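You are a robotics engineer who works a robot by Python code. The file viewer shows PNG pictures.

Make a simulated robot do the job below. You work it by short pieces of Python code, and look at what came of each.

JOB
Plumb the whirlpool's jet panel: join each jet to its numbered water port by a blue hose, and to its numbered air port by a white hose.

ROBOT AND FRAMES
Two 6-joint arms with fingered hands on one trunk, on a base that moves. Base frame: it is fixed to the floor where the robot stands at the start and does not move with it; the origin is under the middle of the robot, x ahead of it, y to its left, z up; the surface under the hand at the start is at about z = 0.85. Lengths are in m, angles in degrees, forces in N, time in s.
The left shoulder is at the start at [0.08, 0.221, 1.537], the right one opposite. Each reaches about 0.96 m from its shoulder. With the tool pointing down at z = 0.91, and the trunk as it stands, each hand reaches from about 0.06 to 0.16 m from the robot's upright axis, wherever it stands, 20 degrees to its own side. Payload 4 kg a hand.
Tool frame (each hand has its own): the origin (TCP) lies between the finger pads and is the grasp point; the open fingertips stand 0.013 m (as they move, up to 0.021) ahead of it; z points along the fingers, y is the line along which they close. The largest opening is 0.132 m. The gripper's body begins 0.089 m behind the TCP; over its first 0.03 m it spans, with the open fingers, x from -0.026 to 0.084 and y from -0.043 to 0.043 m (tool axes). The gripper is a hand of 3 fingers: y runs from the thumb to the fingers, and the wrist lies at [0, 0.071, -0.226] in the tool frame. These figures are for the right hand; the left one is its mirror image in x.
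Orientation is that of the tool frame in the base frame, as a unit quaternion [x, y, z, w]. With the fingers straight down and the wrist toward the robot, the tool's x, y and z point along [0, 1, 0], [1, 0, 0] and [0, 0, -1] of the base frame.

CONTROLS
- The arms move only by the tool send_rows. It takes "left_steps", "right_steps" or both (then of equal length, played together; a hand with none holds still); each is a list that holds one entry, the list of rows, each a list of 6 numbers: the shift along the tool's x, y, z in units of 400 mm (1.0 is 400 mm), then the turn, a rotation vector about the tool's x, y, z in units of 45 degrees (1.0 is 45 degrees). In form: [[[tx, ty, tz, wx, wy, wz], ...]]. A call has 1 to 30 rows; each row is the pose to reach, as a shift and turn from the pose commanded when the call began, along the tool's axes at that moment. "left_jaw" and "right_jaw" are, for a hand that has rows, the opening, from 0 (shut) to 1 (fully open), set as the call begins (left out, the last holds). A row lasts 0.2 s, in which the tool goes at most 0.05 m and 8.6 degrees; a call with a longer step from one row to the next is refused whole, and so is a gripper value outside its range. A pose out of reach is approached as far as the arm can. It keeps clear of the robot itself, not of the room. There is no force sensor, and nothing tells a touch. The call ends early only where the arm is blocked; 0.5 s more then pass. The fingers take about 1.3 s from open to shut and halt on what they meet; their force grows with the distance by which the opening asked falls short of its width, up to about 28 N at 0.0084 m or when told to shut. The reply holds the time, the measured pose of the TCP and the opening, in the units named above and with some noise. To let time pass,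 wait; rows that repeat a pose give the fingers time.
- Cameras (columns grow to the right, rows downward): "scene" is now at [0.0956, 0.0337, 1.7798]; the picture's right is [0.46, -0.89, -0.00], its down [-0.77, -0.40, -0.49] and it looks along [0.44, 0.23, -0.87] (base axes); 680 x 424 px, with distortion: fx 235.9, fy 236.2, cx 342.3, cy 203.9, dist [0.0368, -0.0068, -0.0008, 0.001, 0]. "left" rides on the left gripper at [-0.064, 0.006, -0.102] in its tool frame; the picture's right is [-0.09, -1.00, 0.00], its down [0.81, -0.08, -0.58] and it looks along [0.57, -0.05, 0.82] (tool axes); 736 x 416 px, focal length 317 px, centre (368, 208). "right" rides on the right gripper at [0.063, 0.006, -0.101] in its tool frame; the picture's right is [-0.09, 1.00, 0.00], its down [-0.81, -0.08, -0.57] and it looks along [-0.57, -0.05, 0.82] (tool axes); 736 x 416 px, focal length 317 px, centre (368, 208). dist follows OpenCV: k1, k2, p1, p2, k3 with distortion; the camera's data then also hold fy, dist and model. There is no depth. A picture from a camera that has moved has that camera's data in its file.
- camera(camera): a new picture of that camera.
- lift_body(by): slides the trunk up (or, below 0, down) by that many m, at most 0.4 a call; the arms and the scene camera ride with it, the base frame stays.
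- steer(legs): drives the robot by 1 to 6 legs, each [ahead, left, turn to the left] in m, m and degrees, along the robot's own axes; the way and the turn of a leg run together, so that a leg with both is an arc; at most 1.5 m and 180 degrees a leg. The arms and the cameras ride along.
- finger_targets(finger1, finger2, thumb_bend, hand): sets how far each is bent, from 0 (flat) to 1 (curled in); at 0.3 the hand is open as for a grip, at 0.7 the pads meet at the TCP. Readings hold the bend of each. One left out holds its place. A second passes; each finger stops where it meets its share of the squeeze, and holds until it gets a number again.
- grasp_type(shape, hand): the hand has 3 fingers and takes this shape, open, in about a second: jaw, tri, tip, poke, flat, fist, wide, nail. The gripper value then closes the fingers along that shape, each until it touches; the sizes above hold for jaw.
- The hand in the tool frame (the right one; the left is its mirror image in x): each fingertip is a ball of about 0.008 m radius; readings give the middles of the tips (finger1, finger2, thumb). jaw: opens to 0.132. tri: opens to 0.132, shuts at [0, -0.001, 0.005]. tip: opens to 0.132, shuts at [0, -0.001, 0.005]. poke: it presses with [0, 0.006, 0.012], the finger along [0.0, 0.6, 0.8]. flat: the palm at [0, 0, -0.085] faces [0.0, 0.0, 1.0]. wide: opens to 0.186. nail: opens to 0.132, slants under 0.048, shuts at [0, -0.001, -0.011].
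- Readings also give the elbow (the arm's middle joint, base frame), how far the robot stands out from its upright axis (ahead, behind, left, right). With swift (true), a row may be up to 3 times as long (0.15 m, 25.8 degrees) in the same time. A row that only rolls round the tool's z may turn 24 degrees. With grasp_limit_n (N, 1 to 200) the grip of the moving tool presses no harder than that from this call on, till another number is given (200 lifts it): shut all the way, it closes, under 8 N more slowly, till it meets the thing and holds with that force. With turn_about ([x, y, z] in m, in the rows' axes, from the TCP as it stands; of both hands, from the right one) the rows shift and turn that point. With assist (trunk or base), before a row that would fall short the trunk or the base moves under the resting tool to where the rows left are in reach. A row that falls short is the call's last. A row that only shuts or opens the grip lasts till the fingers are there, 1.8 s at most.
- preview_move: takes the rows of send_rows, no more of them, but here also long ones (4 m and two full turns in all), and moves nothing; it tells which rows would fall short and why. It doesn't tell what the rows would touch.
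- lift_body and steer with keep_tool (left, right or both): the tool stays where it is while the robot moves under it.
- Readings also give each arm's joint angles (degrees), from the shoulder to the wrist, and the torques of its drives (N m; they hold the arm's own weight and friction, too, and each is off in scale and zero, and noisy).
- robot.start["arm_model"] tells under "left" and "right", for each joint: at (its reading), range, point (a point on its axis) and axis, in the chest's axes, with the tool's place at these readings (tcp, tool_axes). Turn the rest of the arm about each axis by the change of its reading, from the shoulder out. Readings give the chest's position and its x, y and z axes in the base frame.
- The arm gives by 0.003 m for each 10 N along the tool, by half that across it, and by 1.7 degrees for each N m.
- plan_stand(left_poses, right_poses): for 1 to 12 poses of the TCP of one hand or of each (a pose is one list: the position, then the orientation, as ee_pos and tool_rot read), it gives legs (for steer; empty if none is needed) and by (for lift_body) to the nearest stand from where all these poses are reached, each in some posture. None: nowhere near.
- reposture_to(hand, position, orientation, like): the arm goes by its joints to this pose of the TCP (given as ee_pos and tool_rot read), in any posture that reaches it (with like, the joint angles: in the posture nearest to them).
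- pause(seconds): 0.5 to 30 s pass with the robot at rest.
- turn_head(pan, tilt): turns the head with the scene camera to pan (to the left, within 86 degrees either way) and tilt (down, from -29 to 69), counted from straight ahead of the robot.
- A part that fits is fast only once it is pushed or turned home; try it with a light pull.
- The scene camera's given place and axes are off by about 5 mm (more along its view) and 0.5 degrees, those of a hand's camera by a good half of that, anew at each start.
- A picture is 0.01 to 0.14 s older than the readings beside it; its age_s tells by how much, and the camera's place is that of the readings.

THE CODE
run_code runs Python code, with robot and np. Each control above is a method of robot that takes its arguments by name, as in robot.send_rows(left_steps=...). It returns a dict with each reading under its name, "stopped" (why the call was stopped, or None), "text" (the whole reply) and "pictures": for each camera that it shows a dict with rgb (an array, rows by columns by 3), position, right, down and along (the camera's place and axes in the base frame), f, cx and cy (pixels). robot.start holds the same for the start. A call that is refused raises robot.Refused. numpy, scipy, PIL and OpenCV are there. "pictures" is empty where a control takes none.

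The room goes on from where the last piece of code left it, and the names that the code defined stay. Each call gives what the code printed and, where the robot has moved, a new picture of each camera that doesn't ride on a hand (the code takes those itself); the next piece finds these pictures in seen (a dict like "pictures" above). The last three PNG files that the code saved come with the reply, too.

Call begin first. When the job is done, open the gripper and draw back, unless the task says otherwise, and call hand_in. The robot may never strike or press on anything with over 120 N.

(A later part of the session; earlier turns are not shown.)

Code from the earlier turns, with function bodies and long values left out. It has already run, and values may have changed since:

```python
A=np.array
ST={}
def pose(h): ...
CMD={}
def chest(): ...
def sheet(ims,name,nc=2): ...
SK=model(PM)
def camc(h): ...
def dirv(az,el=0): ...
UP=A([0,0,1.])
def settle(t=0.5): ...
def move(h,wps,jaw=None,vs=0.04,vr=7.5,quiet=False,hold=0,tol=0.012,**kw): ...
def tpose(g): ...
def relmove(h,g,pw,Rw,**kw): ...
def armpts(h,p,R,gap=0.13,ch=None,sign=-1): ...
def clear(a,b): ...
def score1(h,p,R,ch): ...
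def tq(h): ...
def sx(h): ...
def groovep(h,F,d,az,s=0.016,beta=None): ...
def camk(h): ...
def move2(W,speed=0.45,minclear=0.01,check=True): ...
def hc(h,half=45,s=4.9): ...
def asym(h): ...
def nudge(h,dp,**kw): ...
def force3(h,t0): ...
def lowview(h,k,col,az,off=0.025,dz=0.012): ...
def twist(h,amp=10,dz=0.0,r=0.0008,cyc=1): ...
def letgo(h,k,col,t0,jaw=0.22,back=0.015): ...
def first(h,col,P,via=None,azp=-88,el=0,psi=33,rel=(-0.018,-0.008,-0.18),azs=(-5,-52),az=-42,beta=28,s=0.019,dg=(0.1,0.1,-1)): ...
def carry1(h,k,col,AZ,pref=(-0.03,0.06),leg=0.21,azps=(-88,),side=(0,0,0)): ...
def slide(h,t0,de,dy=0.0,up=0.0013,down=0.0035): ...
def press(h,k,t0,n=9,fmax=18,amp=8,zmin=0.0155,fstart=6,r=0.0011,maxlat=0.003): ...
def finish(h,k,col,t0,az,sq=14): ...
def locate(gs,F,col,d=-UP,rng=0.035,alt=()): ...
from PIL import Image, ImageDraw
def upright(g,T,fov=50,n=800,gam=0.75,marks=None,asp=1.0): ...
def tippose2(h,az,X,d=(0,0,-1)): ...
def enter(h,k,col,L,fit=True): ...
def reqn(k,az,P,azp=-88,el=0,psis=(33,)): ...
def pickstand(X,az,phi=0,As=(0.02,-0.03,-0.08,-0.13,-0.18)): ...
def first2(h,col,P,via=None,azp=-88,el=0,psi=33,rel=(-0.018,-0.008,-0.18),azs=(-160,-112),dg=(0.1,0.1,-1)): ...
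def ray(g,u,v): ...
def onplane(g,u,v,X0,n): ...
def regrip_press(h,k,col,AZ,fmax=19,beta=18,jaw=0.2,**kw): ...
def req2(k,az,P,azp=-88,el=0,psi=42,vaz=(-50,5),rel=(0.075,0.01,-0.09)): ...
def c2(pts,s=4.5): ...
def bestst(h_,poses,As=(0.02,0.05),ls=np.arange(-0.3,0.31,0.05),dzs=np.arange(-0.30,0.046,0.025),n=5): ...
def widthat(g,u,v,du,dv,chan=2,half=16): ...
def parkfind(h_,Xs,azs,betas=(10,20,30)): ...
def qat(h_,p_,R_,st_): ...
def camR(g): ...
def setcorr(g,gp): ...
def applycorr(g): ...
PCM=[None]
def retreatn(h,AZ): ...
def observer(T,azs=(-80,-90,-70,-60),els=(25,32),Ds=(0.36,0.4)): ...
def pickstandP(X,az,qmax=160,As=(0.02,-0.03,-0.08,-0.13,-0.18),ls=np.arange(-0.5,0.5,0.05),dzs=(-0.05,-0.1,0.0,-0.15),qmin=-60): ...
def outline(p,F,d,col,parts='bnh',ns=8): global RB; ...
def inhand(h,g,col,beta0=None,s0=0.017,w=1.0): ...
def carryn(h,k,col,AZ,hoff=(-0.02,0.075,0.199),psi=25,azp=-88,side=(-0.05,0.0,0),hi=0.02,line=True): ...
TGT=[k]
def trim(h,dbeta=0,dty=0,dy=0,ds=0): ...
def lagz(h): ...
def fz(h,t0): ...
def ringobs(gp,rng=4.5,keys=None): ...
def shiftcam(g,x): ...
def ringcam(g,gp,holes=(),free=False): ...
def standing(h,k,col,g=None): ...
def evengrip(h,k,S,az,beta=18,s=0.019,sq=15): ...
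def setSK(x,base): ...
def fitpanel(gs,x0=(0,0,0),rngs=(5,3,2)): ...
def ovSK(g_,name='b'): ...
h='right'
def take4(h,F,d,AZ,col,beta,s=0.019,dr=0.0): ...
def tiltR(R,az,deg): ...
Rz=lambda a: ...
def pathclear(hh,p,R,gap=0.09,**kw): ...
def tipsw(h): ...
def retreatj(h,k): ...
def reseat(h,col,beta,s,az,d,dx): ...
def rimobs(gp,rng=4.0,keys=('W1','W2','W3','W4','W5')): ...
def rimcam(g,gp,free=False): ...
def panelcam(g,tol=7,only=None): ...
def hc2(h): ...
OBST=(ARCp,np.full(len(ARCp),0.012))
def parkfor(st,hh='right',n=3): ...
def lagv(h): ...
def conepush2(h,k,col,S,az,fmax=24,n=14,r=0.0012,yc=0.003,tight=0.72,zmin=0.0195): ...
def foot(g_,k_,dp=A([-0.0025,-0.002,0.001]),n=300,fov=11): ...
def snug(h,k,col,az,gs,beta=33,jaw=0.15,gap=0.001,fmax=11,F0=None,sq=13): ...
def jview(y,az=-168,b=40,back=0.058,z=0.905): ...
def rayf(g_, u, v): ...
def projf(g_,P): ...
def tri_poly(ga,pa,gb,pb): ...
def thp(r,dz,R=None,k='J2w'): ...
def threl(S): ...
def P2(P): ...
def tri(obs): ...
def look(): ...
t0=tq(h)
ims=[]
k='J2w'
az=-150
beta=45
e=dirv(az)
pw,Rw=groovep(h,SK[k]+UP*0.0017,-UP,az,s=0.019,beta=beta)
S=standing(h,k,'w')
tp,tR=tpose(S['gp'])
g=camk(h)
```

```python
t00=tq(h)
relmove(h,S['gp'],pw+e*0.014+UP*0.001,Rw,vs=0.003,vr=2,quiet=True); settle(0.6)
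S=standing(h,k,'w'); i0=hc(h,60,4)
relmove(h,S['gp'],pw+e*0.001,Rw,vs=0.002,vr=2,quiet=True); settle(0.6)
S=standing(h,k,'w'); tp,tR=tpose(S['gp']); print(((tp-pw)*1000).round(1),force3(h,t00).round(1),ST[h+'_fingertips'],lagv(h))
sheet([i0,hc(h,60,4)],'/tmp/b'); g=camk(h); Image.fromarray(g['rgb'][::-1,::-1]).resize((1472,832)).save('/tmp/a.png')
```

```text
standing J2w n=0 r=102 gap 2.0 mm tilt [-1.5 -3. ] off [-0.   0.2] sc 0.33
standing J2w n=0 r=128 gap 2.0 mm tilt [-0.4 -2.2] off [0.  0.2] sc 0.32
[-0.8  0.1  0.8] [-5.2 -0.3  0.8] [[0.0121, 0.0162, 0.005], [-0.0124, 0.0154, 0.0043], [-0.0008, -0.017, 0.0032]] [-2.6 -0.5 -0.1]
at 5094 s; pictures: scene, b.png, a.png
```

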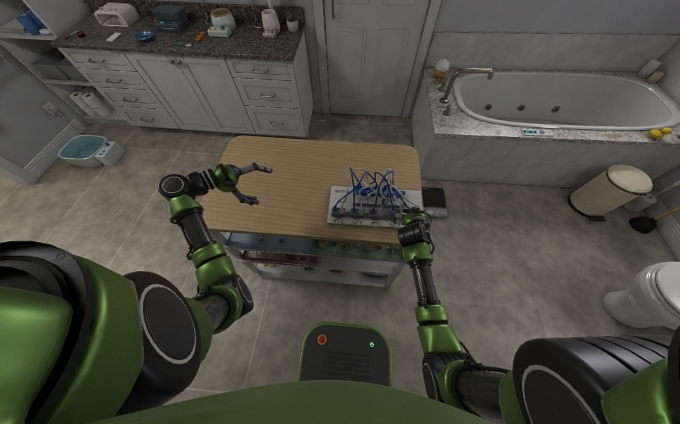

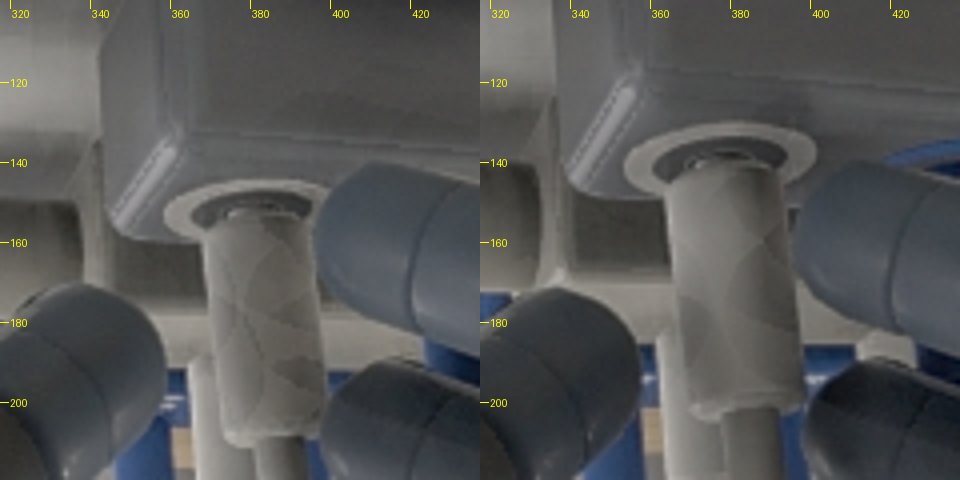

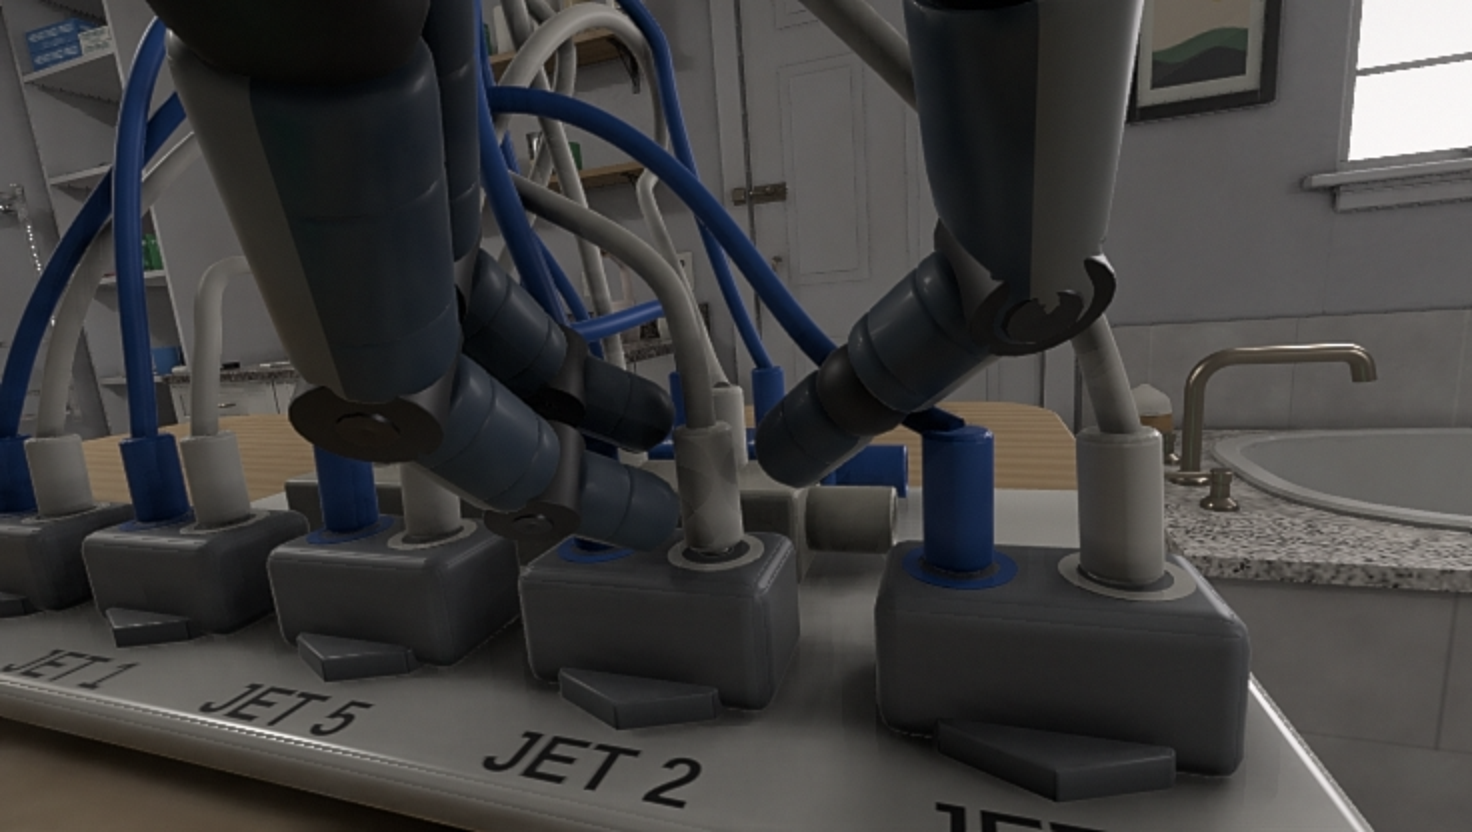

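```python
ims=[]
for it in range(3):
    move(h,CMD[h],jaw=0,hold=6,grasp_limit_n=7,quiet=True); settle(0.6); a=asym(h); print('grip',ST[h+'_fingertips'],'asym %.1f'%(a*1000)); ims.append(hc(h,50,4))
    if abs(a)<0.0025 or it==2: break
    move(h,CMD[h],jaw=0.12,hold=3,quiet=True,grasp_limit_n=200); dv=CMD[h][1].apply([sx(h)*0.33*a,0,0]); dv[2]=0; nudge(h,dv,vs=0.002,quiet=True)
t0=tq(h); sheet(ims,'/tmp/a',nc=3); print(force3(h,t00).round(1), (pose(h)[0]-SK[k]))
```

```text
grip [[0.0123, 0.0095, 0.0064], [-0.0121, 0.0129, 0.0054], [-0.0005, -0.0108, 0.0045]] asym -3.4
grip [[0.0114, 0.0098, 0.005], [-0.0117, 0.0133, 0.0063], [0.0005, -0.0102, 0.004]] asym -3.5
grip [[0.0117, 0.0113, 0.0057], [-0.0118, 0.0115, 0.0053], [0.0003, -0.0102, 0.0035]] asym -0.2
[-4.   0.2  2.3] [ 0.0007 -0.0012  0.0216]
at 5108 s; pictures: scene, a.png
```

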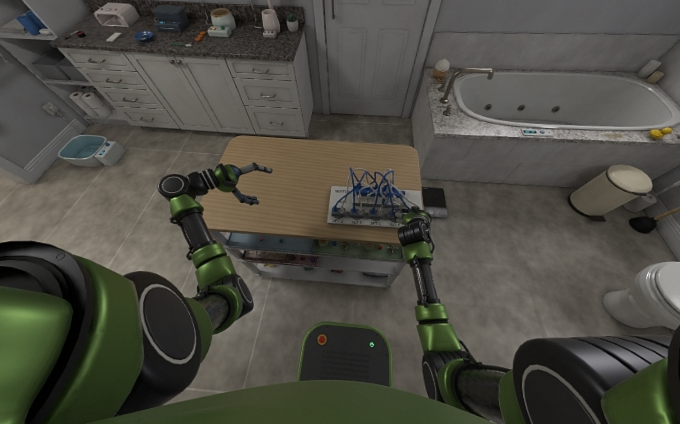

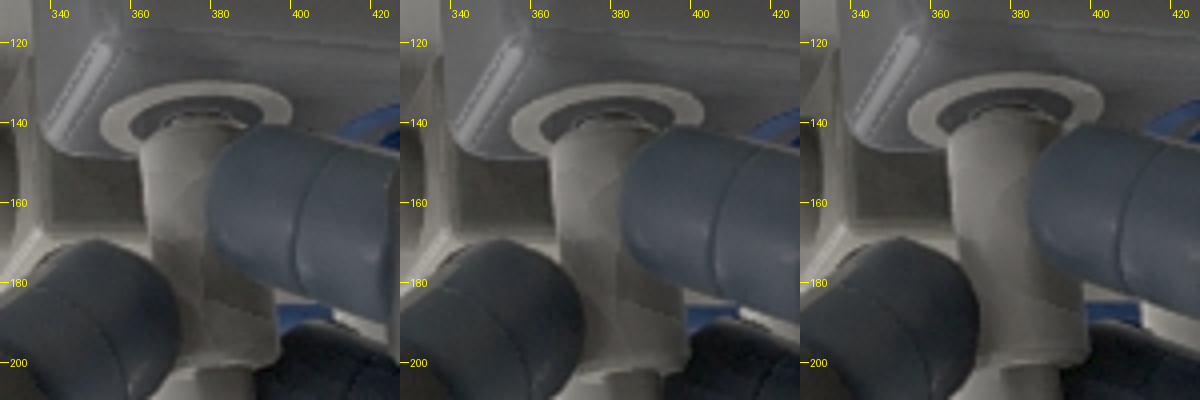

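```python
move(h,CMD[h],jaw=0,hold=3,grasp_limit_n=13,quiet=True); settle(0.6); ims=[hc(h,45,3.67)]
ims+=press(h,k,t0,n=4,fmax=10,amp=3,fstart=3,r=0.0008,zmin=0.0150)
sheet(ims,'/tmp/a',nc=4)
```

```text
3(-2,-0)z21 3(-2,1)z20 6(0,0)z19 9(0,0)z19 [[0.0118, 0.0115, 0.005], [-0.0121, 0.011, 0.0049], [0.0003, -0.0102, 0.0035]]
at 5120 s; pictures: scene, a.png
```

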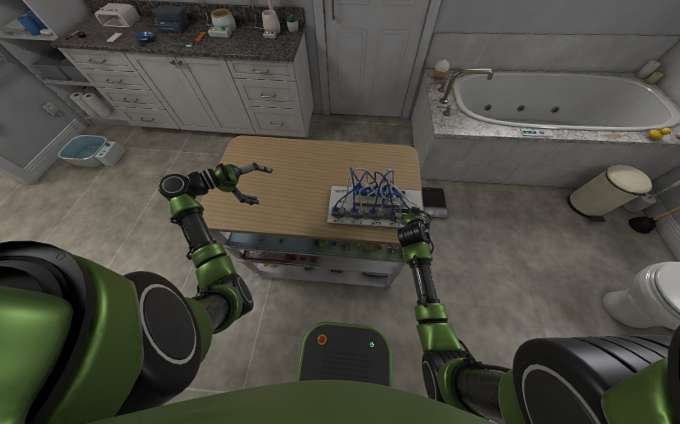

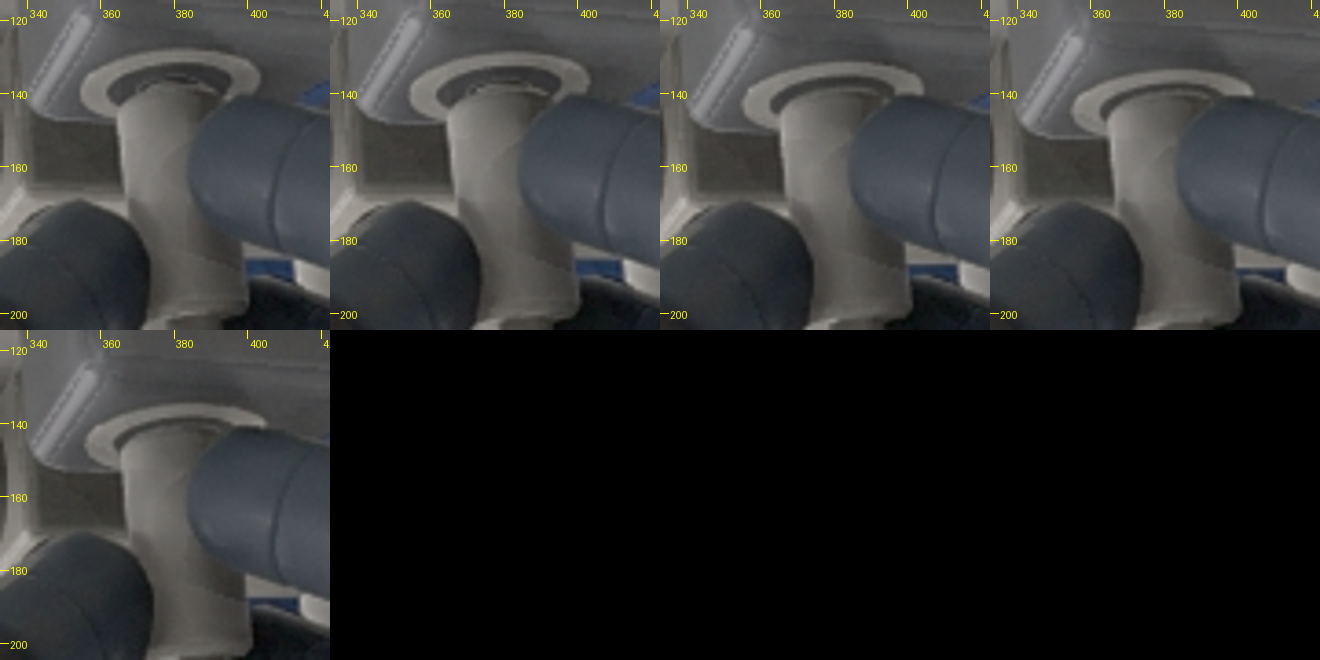

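```python
print(lagv(h)); nudge(h,UP*0.002,vs=0.002,quiet=True); settle(0.5); print(fz(h,t0),lagv(h))
move(h,CMD[h],jaw=0.13,hold=4,quiet=True,grasp_limit_n=200,tol=0.022); settle(0.5); i0=hc(h,45,3.67); print(pose(h)[0]-SK[k],CMD[h][0]-SK[k])
dz=SK[k][2]+0.022-CMD[h][0][2]; nudge(h,UP*dz+e*0.001,vs=0.002,quiet=True); settle(0.5); i1=hc(h,45,3.67)
nudge(h,e*0.015+UP*0.001,vs=0.003,quiet=True); settle(0.5); i2=hc(h,45,3.67); print(lagv(h))
nudge(h,e*0.025+UP*0.002,vs=0.004,quiet=True); settle(0.6); S=standing(h,k,'w')
sheet([i0,i1,i2,foot(S['gp'],k,dp=A([0,0,0.]),n=330)],'/tmp/b',nc=4)
g=camk(h); Image.fromarray(g['rgb'][::-1,::-1]).resize((1472,832)).save('/tmp/a.png')
```

```text
[-1.1 -0.8  6.3]
7.335950412321979 [-1.3 -0.8  4.4]
[ 0.0017 -0.0022  0.0167] [ 0.0022 -0.0008  0.0145]
[-1.3  0.1  0.2]
standing J2w n=0 r=67 gap -0.3 mm tilt [0.7 1. ] off [-0.1  0. ] sc 0.46
at 5131 s; pictures: scene, b.png, a.png
```

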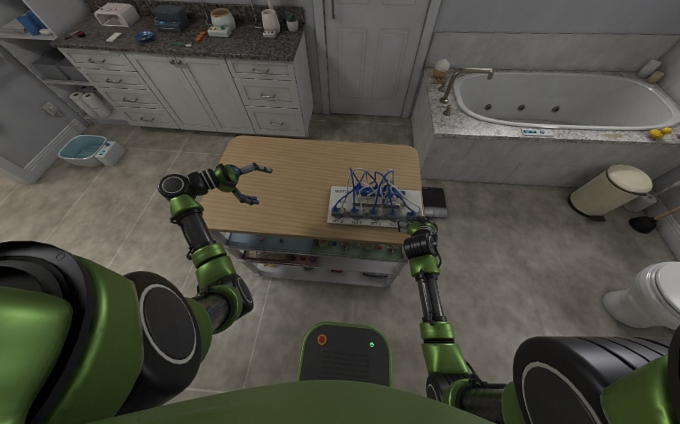

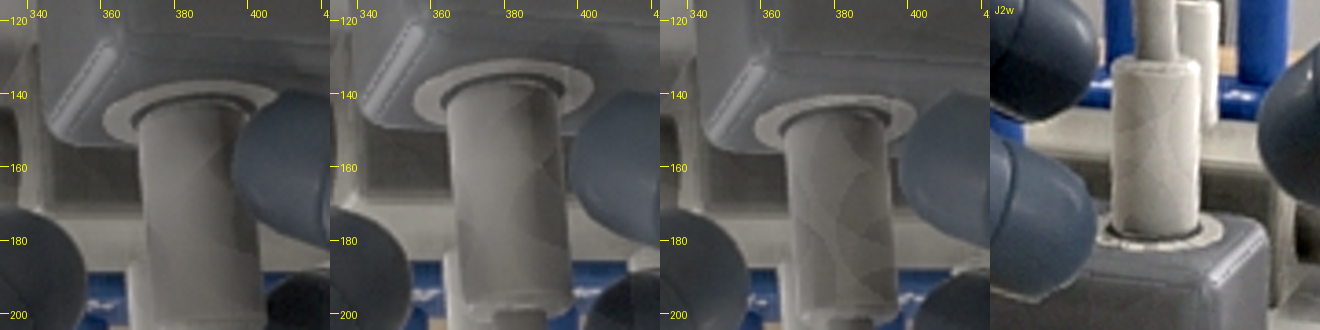

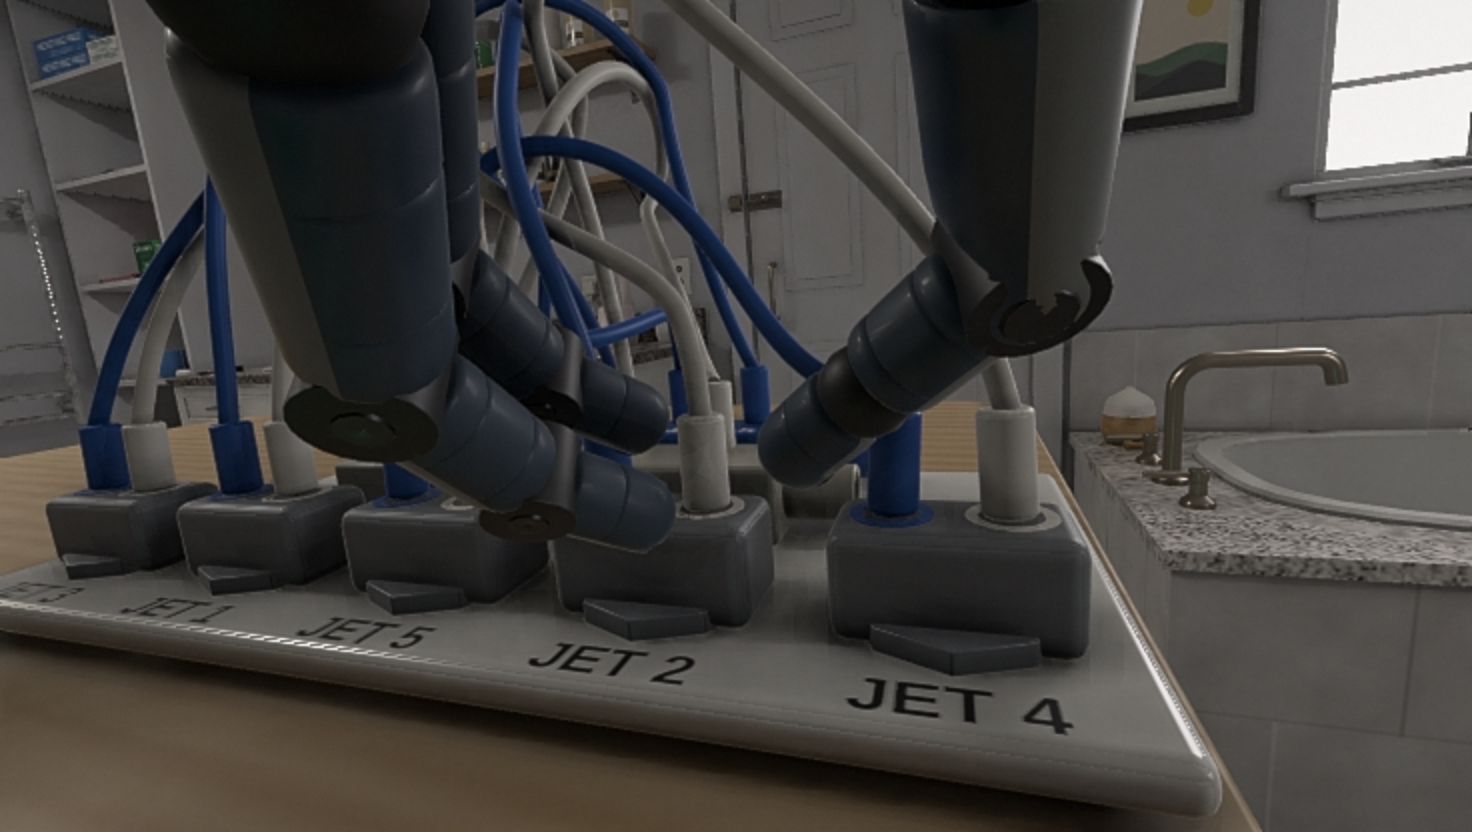

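```python
nudge(h,[-0.025,-0.004,0.003],vs=0.006,quiet=True); settle(0.5)
move2({h:jview(-0.235,az=-165,b=42,back=0.065)},speed=0.3); settle(0.5)
move(h,CMD[h],jaw=1.0,hold=7,quiet=True,grasp_limit_n=200); settle(0.5)
NV2=[]; ims=[]
for j,y,az_ in [('J4',-0.255,-170),('J2',-0.178,-170),('J5',-0.10,-170),('J1',-0.028,-165),('J3',0.04,-150)]:
    p,R=jview(y,az=az_,b=42,back=0.05); sc=score1(h,p,R,chest()); print(j,round(sc,1),round(clear(armpts(h,p,R,0.132),OBST),3))
    if sc<2 or j=='J3': p,R=jview(y-0.01,az=-152,b=40,back=0.066); print(score1(h,p,R,chest()))
    move2({h:(p,R)},speed=0.3); settle(0.8); gg=camc(h); NV2.append(gg)
    for c in 'bw':
        TGT[0]=j+c; PCM[0]=None; S=standing(h,j+c,c,g=gg); ims.append(foot(S['gp'],j+c,dp=A([0,0,0.]),n=330))
sheet(ims,'/tmp/b',nc=4)
sheet([Image.fromarray(gg['rgb'][::-1,::-1]) for gg in NV2],'/tmp/a',nc=2)
```

```text
J4 14.5 0.058
standing J4b n=0 r=43 gap 0.9 mm tilt [-0.5  2.2] off [ 0.1 -0.2] sc 0.57
standing J4w n=0 r=43 gap -0.6 mm tilt [ 0.7 -2.4] off [-0.1  0.3] sc 0.45
J2 17.7 0.048
standing J2b n=0 r=39 gap 1.6 mm tilt [ 1.6 -3.5] off [-0.1  0.2] sc 0.53
standing J2w n=0 r=39 gap -0.4 mm tilt [0.3 0.7] off [-0.   0.1] sc 0.48
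J5 15.6 0.059
standing J5b n=0 r=47 gap 1.7 mm tilt [1.2 1.2] off [-0.  -0.1] sc 0.58
standing J5w n=0 r=47 gap 1.8 mm tilt [-0.7  0.8] off [-0.  -0.3] sc 0.48
J1 8.3 0.051
standing J1b n=0 r=73 gap -0.2 mm tilt [0.4 0. ] off [ 0.  -0.1] sc 0.60
standing J1w n=0 r=73 gap 1.8 mm tilt [1.  1.5] off [-0.1  0. ] sc 0.48
J3 5.0 0.085
4.034218462242251
standing J3b n=0 r=0 gap -2.3 mm tilt [-0.6  2.2] off [ 0.2 -0.2] sc 0.63
standing J3w n=0 r=0 gap -1.9 mm tilt [-0.3  0.9] off [-0.   0.2] sc 0.45
at 5153 s; pictures: scene, b.png, a.png
```

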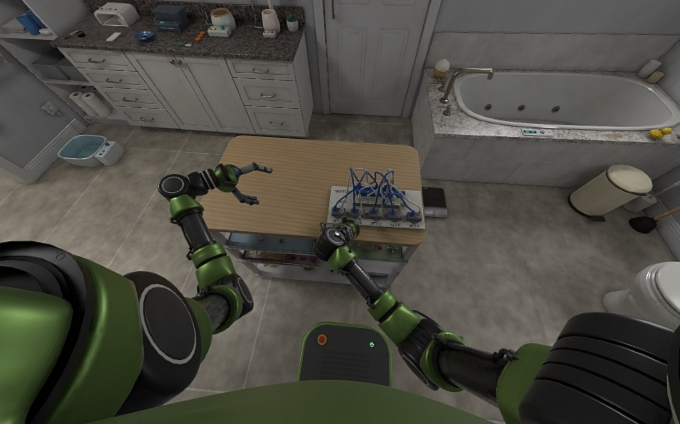

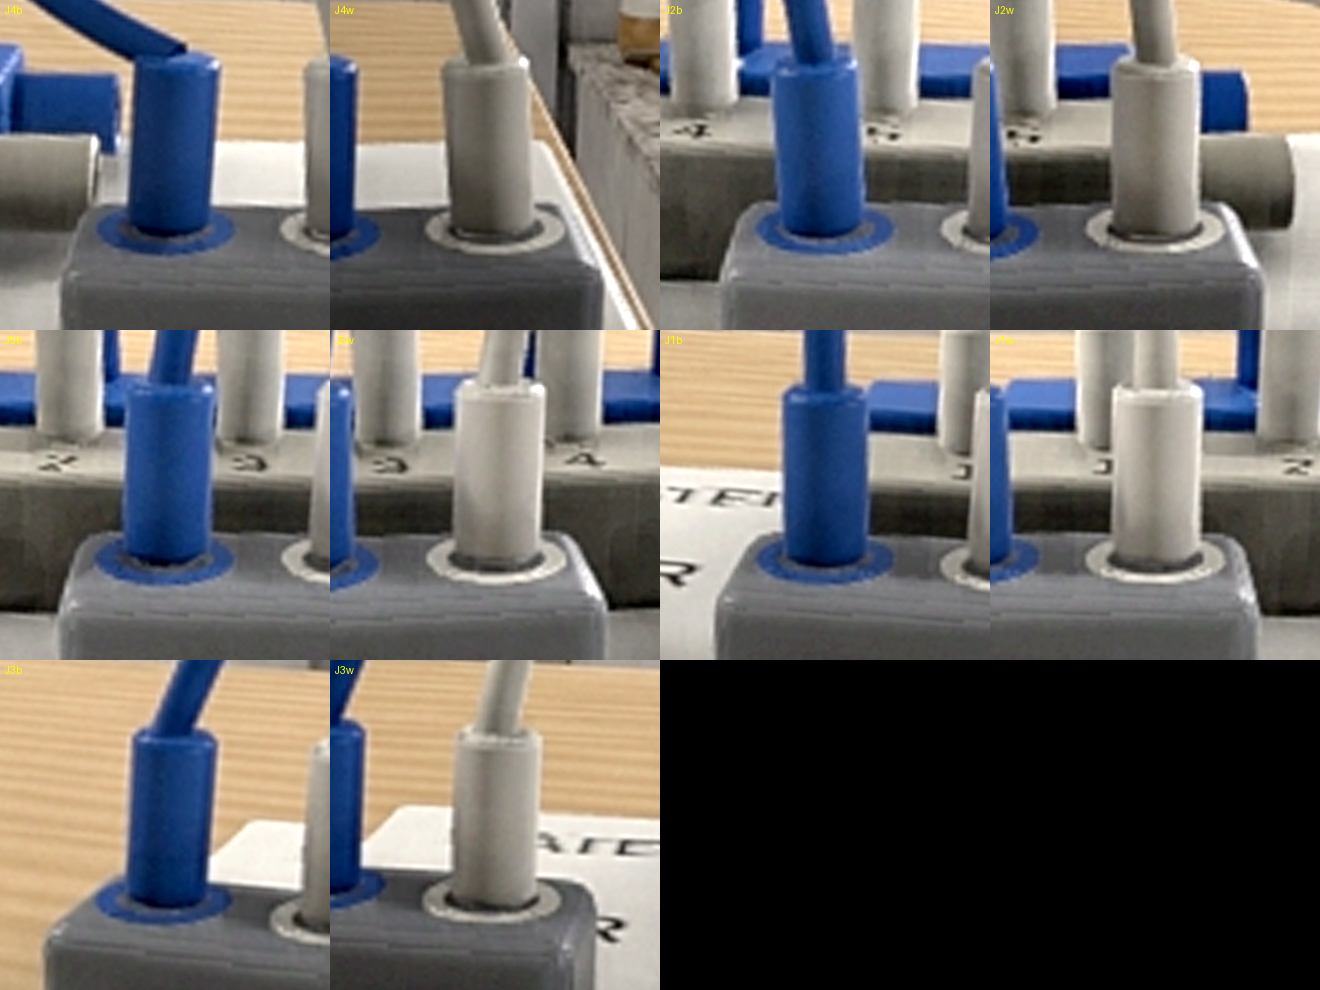

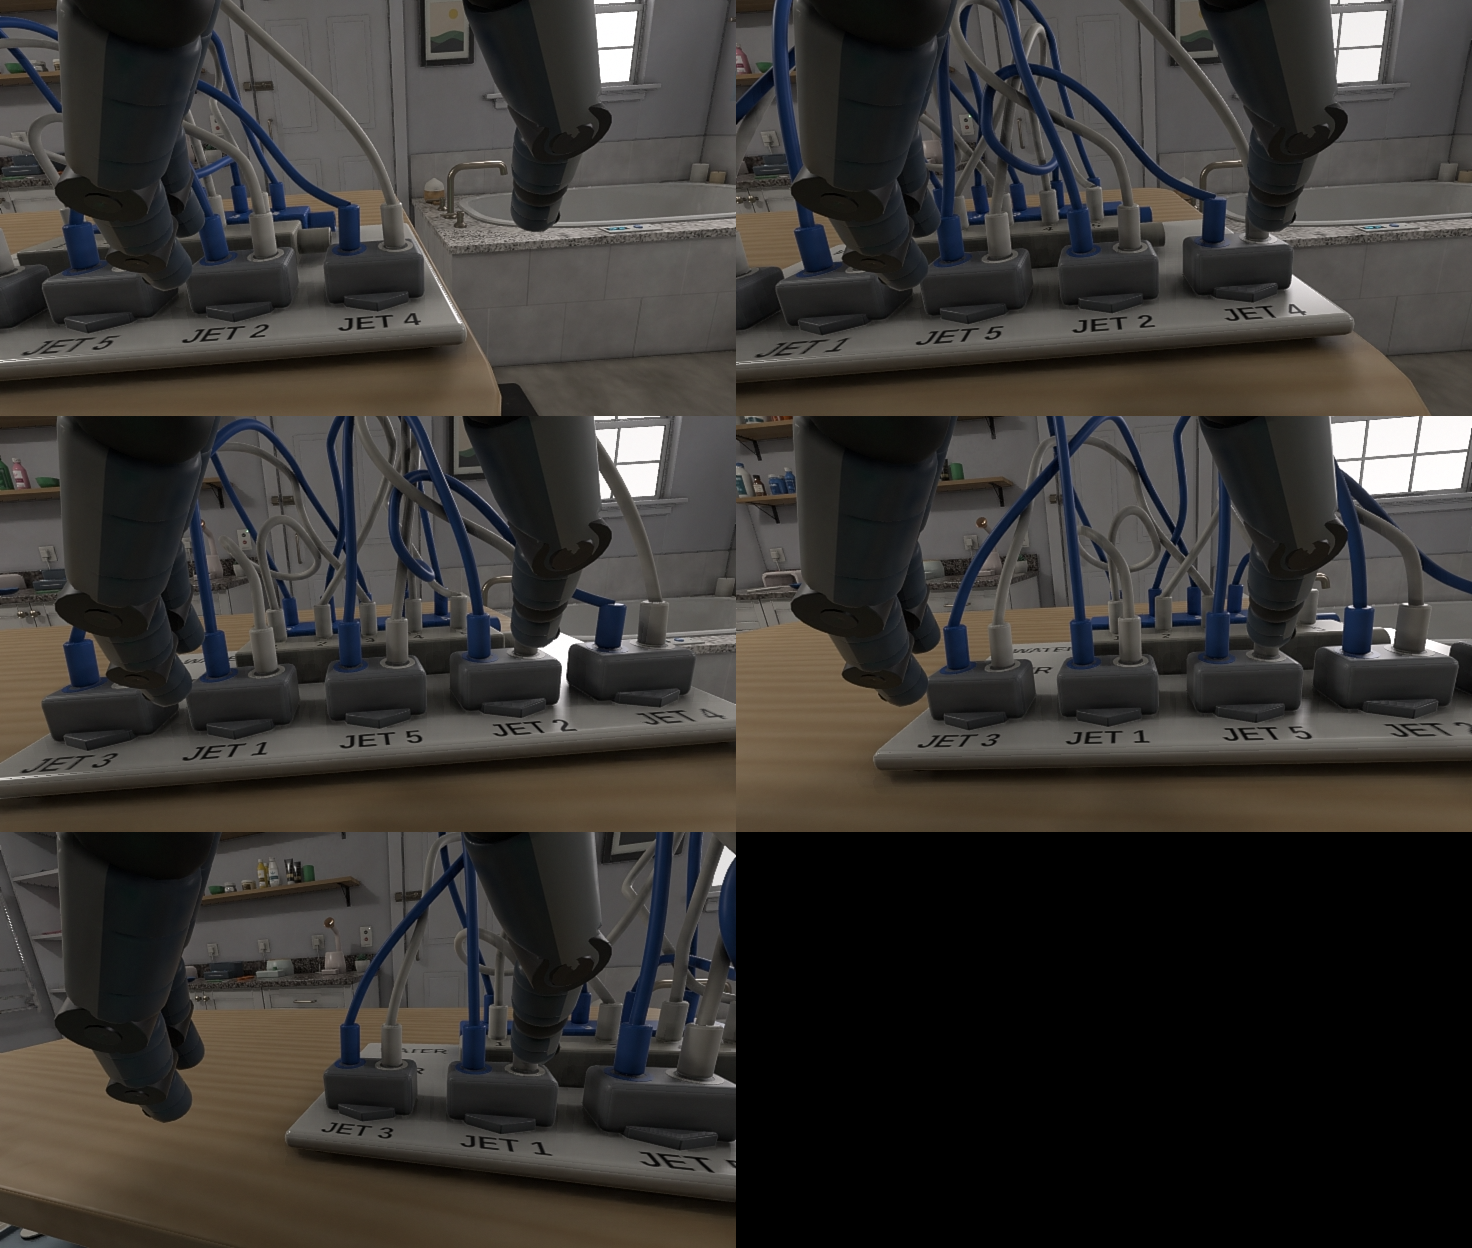

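```python
for y in (-0.03,-0.07,-0.11,-0.18):
    for az_ in (-150,-165):
        row=[]
        for b in (48,52,56):
            p,R=jview(y,az=az_,b=b,back=0.055,z=0.888); cam=p+R.apply([0.063,0.006,-0.101]); P_,r_=armpts(h,p,R,0.132)
            row.append('%3.0f cam(%.3f,%.3f) low %.3f'%(score1(h,p,R,chest()),cam[0],cam[2],(P_[:,2]-r_).min()))
        print(y,az_,' | '.join(row))
```

```text
-0.03 -150  12 cam(0.257,0.931) low 0.890 |  11 cam(0.256,0.922) low 0.889 |  11 cam(0.255,0.914) low 0.889
-0.03 -165   7 cam(0.246,0.931) low 0.890 |   6 cam(0.245,0.922) low 0.889 |   5 cam(0.244,0.914) low 0.889
-0.07 -150  17 cam(0.263,0.931) low 0.890 |  16 cam(0.262,0.922) low 0.889 |  15 cam(0.261,0.914) low 0.889
-0.07 -165  11 cam(0.252,0.931) low 0.890 |  10 cam(0.250,0.922) low 0.889 |  10 cam(0.250,0.914) low 0.889
-0.11 -150  14 cam(0.269,0.931) low 0.890 |  13 cam(0.267,0.922) low 0.889 |  12 cam(0.267,0.914) low 0.889
-0.11 -165  17 cam(0.257,0.931) low 0.890 |  16 cam(0.256,0.922) low 0.889 |  15 cam(0.255,0.914) low 0.889
-0.18 -150  11 cam(0.279,0.931) low 0.890 |   9 cam(0.277,0.922) low 0.889 |   8 cam(0.277,0.914) low 0.889
-0.18 -165  14 cam(0.267,0.931) low 0.890 |  12 cam(0.266,0.922) low 0.889 |  11 cam(0.265,0.914) low 0.889
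at 5153 s; pictures: none, as the robot has not moved
```

```python
LV=[]
move2({h:jview(-0.02,az=-152,b=48,back=0.066,z=0.90)},speed=0.3); settle(0.4)
for y,az_ in [(-0.025,-155),(-0.10,-165),(-0.18,-165),(-0.25,-165)]:
    p,R=jview(y,az=az_,b=56,back=0.056,z=0.888); print(round(score1(h,p,R,chest()),1))
    move2({h:(p,R)},speed=0.3); settle(0.9); LV.append(camk(h))
ims=[]
for i,j in [(0,'J3'),(0,'J1'),(1,'J5'),(2,'J2'),(3,'J4')]:
    for c in 'bw': ims.append(foot(LV[i],j+c,dp=A([0,0,0.]),n=330))
sheet(ims,'/tmp/b',nc=4)
sheet([Image.fromarray(gg['rgb'][::-1,::-1]) for gg in LV],'/tmp/a',nc=2)
```

```text
Traceback (most recent call last):
  File "code552", line 2, in <module>
    move2({h:jview(-0.02,az=-152,b=48,back=0.066,z=0.90)},speed=0.3); settle(0.4)
                                                                      ~~~~~~^^^^^
Refused: 0.4 is not a number from 0.5 to 30
at 5155 s; pictures: scene
```

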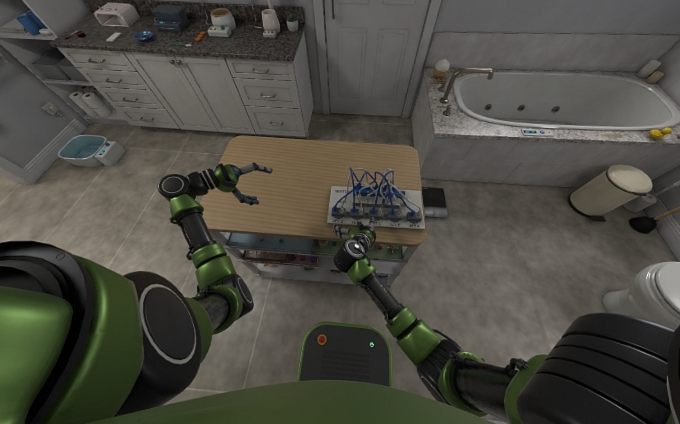

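```python
LV=[]
for y,az_ in [(-0.025,-155),(-0.10,-165),(-0.18,-165),(-0.25,-165)]:
    p,R=jview(y,az=az_,b=56,back=0.056,z=0.888); print(round(score1(h,p,R,chest()),1))
    move2({h:(p,R)},speed=0.3); settle(0.9); LV.append(camk(h))
ims=[]
for i,j in [(0,'J3'),(0,'J1'),(1,'J5'),(2,'J2'),(3,'J4')]:
    for c in 'bw': ims.append(foot(LV[i],j+c,dp=A([0,0,0.]),n=330))
sheet(ims,'/tmp/b',nc=4)
sheet([Image.fromarray(gg['rgb'][::-1,::-1]) for gg in LV],'/tmp/a',nc=2)
```

```text
7.6
Traceback (most recent call last):
  File "code553", line 4, in <module>
    move2({h:(p,R)},speed=0.3); settle(0.9); LV.append(camk(h))
                                                       ~~~~^^^
TypeError: 'numpy.ndarray' object is not callable
at 5157 s; pictures: scene
```

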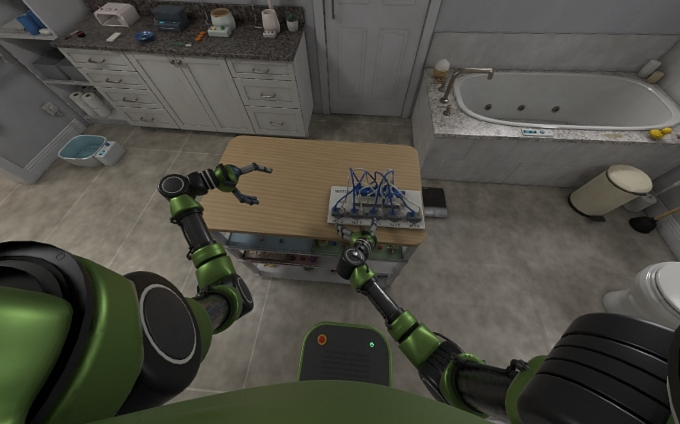

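```python
import dis, gc, types
fs=[o for o in gc.get_objects() if isinstance(o,types.FunctionType) and o.__name__=='cam']; print(fs)
cs=[camk.__code__.co_names,camc.__code__.co_names]; print(cs)
dis.dis(camk)
```

```text
[]
[('camc', 'tcam', 'CMD', 'dict', 'apply'), ('cam', 'corr', 'CAL')]
 24           RESUME                   0

 26           LOAD_GLOBAL              1 (camc + NULL)
              LOAD_FAST                0 (h)
              CALL                     1
              STORE_FAST               1 (g)
              LOAD_GLOBAL              3 (tcam + NULL)
              LOAD_FAST                0 (h)
              CALL                     1
              STORE_FAST               2 (t)
              LOAD_GLOBAL              4 (CMD)
              LOAD_FAST                0 (h)
              BINARY_SUBSCR
              UNPACK_SEQUENCE          2
              STORE_FAST_STORE_FAST   52 (p, R)
              LOAD_GLOBAL              7 (dict + NULL)
              LOAD_FAST                1 (g)
              CALL                     1
              STORE_FAST_LOAD_FAST    81 (q, g)
              LOAD_FAST                5 (q)
              LOAD_CONST               1 ('meas')
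              STORE_SUBSCR

 27           LOAD_FAST_LOAD_FAST     52 (p, R)
              LOAD_ATTR                9 (apply + NULL|self)
              LOAD_FAST                2 (t)
              LOAD_CONST               2 ('position')
              BINARY_SUBSCR
              CALL                     1
              BINARY_OP                0 (+)
              LOAD_FAST                5 (q)
              LOAD_CONST               2 ('position')
              STORE_SUBSCR

 28           LOAD_CONST               3 (('right', 'down', 'along'))
              GET_ITER
      L1:     FOR_ITER                23 (to L2)
              STORE_FAST_LOAD_FAST   100 (k, R)
              LOAD_ATTR                9 (apply + NULL|self)
              LOAD_FAST_LOAD_FAST     38 (t, k)
              BINARY_SUBSCR
              CALL                     1
              LOAD_FAST_LOAD_FAST     86 (q, k)
              STORE_SUBSCR
              JUMP_BACKWARD           25 (to L1)
      L2:     END_FOR
              POP_TOP

 29           LOAD_FAST                5 (q)
              RETURN_VALUE
at 5157 s; pictures: none, as the robot has not moved
```

```python
dis.dis(camc)
def cam(name):
    r=robot.camera(camera=name); return r['pictures'][name]
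g=camk(h); print(g['rgb'].shape, g['position'])
```

```text
7           RESUME                   0

  8           LOAD_GLOBAL              1 (cam + NULL)
              LOAD_FAST                0 (h)
              CALL                     1
              STORE_FAST               1 (p)
              LOAD_GLOBAL              3 (corr + NULL)
              LOAD_FAST                1 (p)
              LOAD_GLOBAL              4 (CAL)
              LOAD_FAST                0 (h)
              BINARY_SUBSCR
              CALL                     2
              STORE_FAST_LOAD_FAST    33 (q, p)
              LOAD_FAST                2 (q)
              LOAD_CONST               1 ('raw')
              STORE_SUBSCR
              LOAD_FAST_LOAD_FAST      2 (h, q)
              LOAD_CONST               2 ('h')
              STORE_SUBSCR
              LOAD_FAST                2 (q)
              RETURN_VALUE
(416, 736, 3) [ 0.2399 -0.0821  0.9133]
at 5157 s; pictures: none, as the robot has not moved
```

```python
LV=[camk(h)]
for y,az_ in [(-0.10,-165),(-0.18,-165),(-0.25,-165)]:
    p,R=jview(y,az=az_,b=56,back=0.056,z=0.888); print(round(score1(h,p,R,chest()),1))
    move2({h:(p,R)},speed=0.3); settle(0.9); LV.append(camk(h))
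ims=[]
for i,j in [(0,'J3'),(0,'J1'),(1,'J5'),(2,'J2'),(3,'J4')]:
    for c in 'bw': ims.append(foot(LV[i],j+c,dp=A([0,0,0.]),n=330))
sheet(ims,'/tmp/b',nc=4)
sheet([Image.fromarray(gg['rgb'][::-1,::-1]) for gg in LV],'/tmp/a',nc=2)
```

```text
13.5
11.3
8.5
at 5166 s; pictures: scene, b.png, a.png
```

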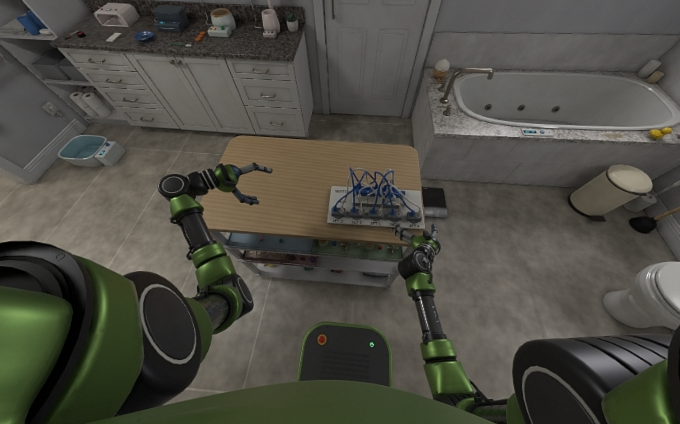

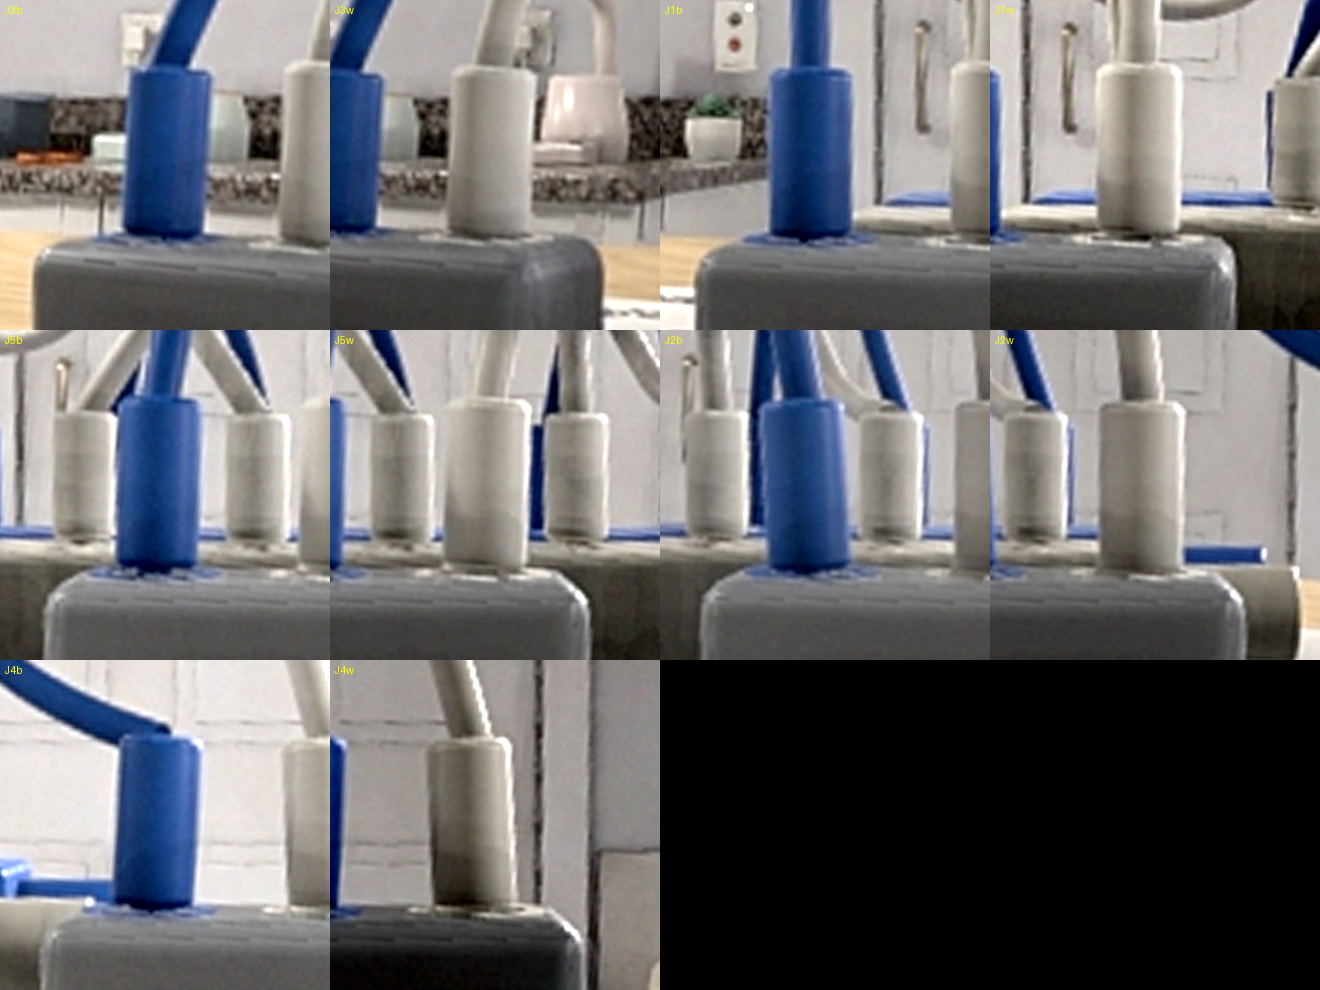

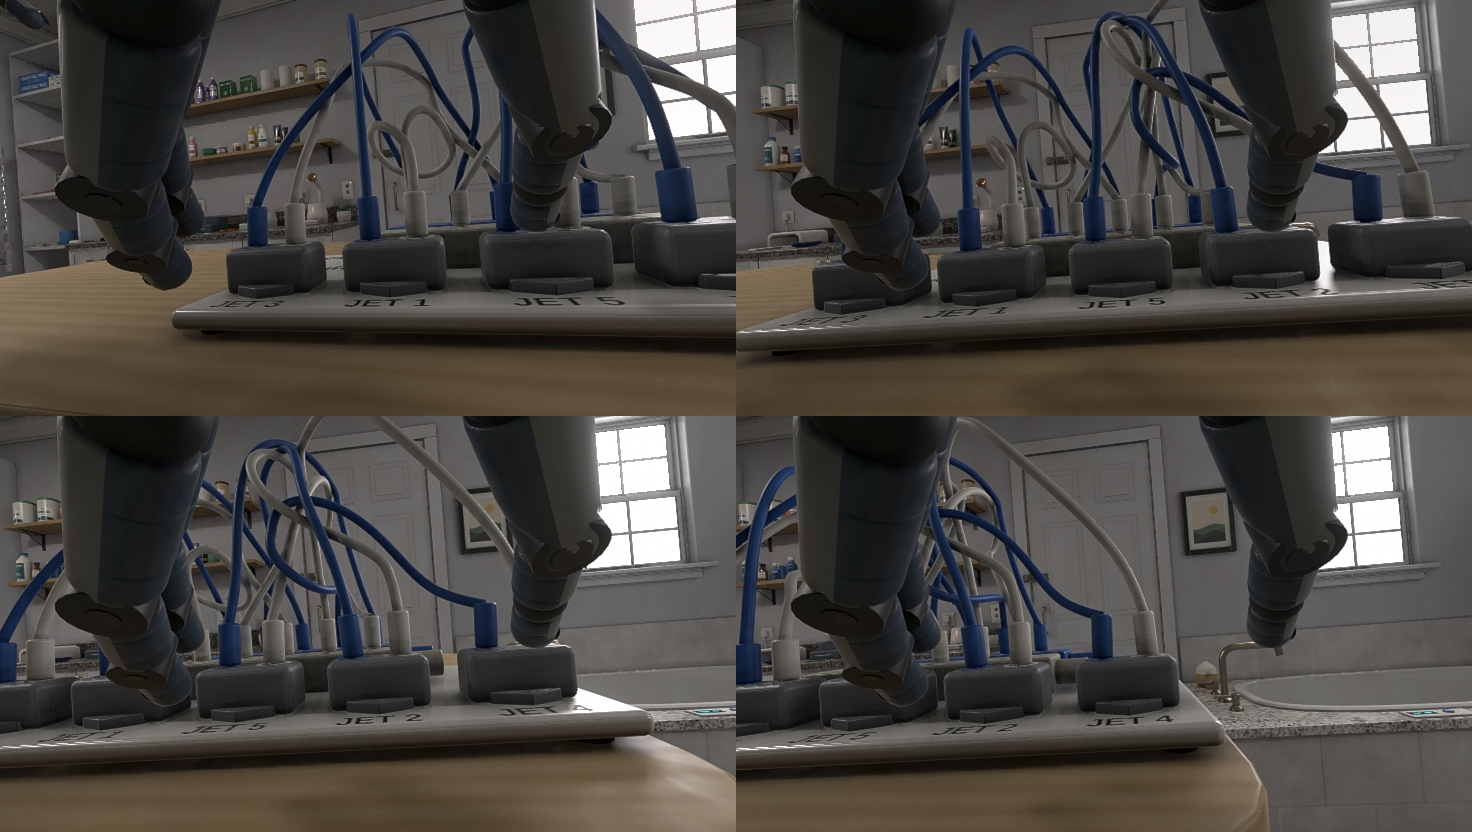

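```python
ims=[]
for k_ in ['A1','A2','A3','A4','A5']:
    for gg in LV: ims.append(foot(gg,k_,dp=A([0,0,0.]),n=280))
sheet(ims,'/tmp/a',nc=4)
```

```text
at 5166 s; pictures: a.png
```

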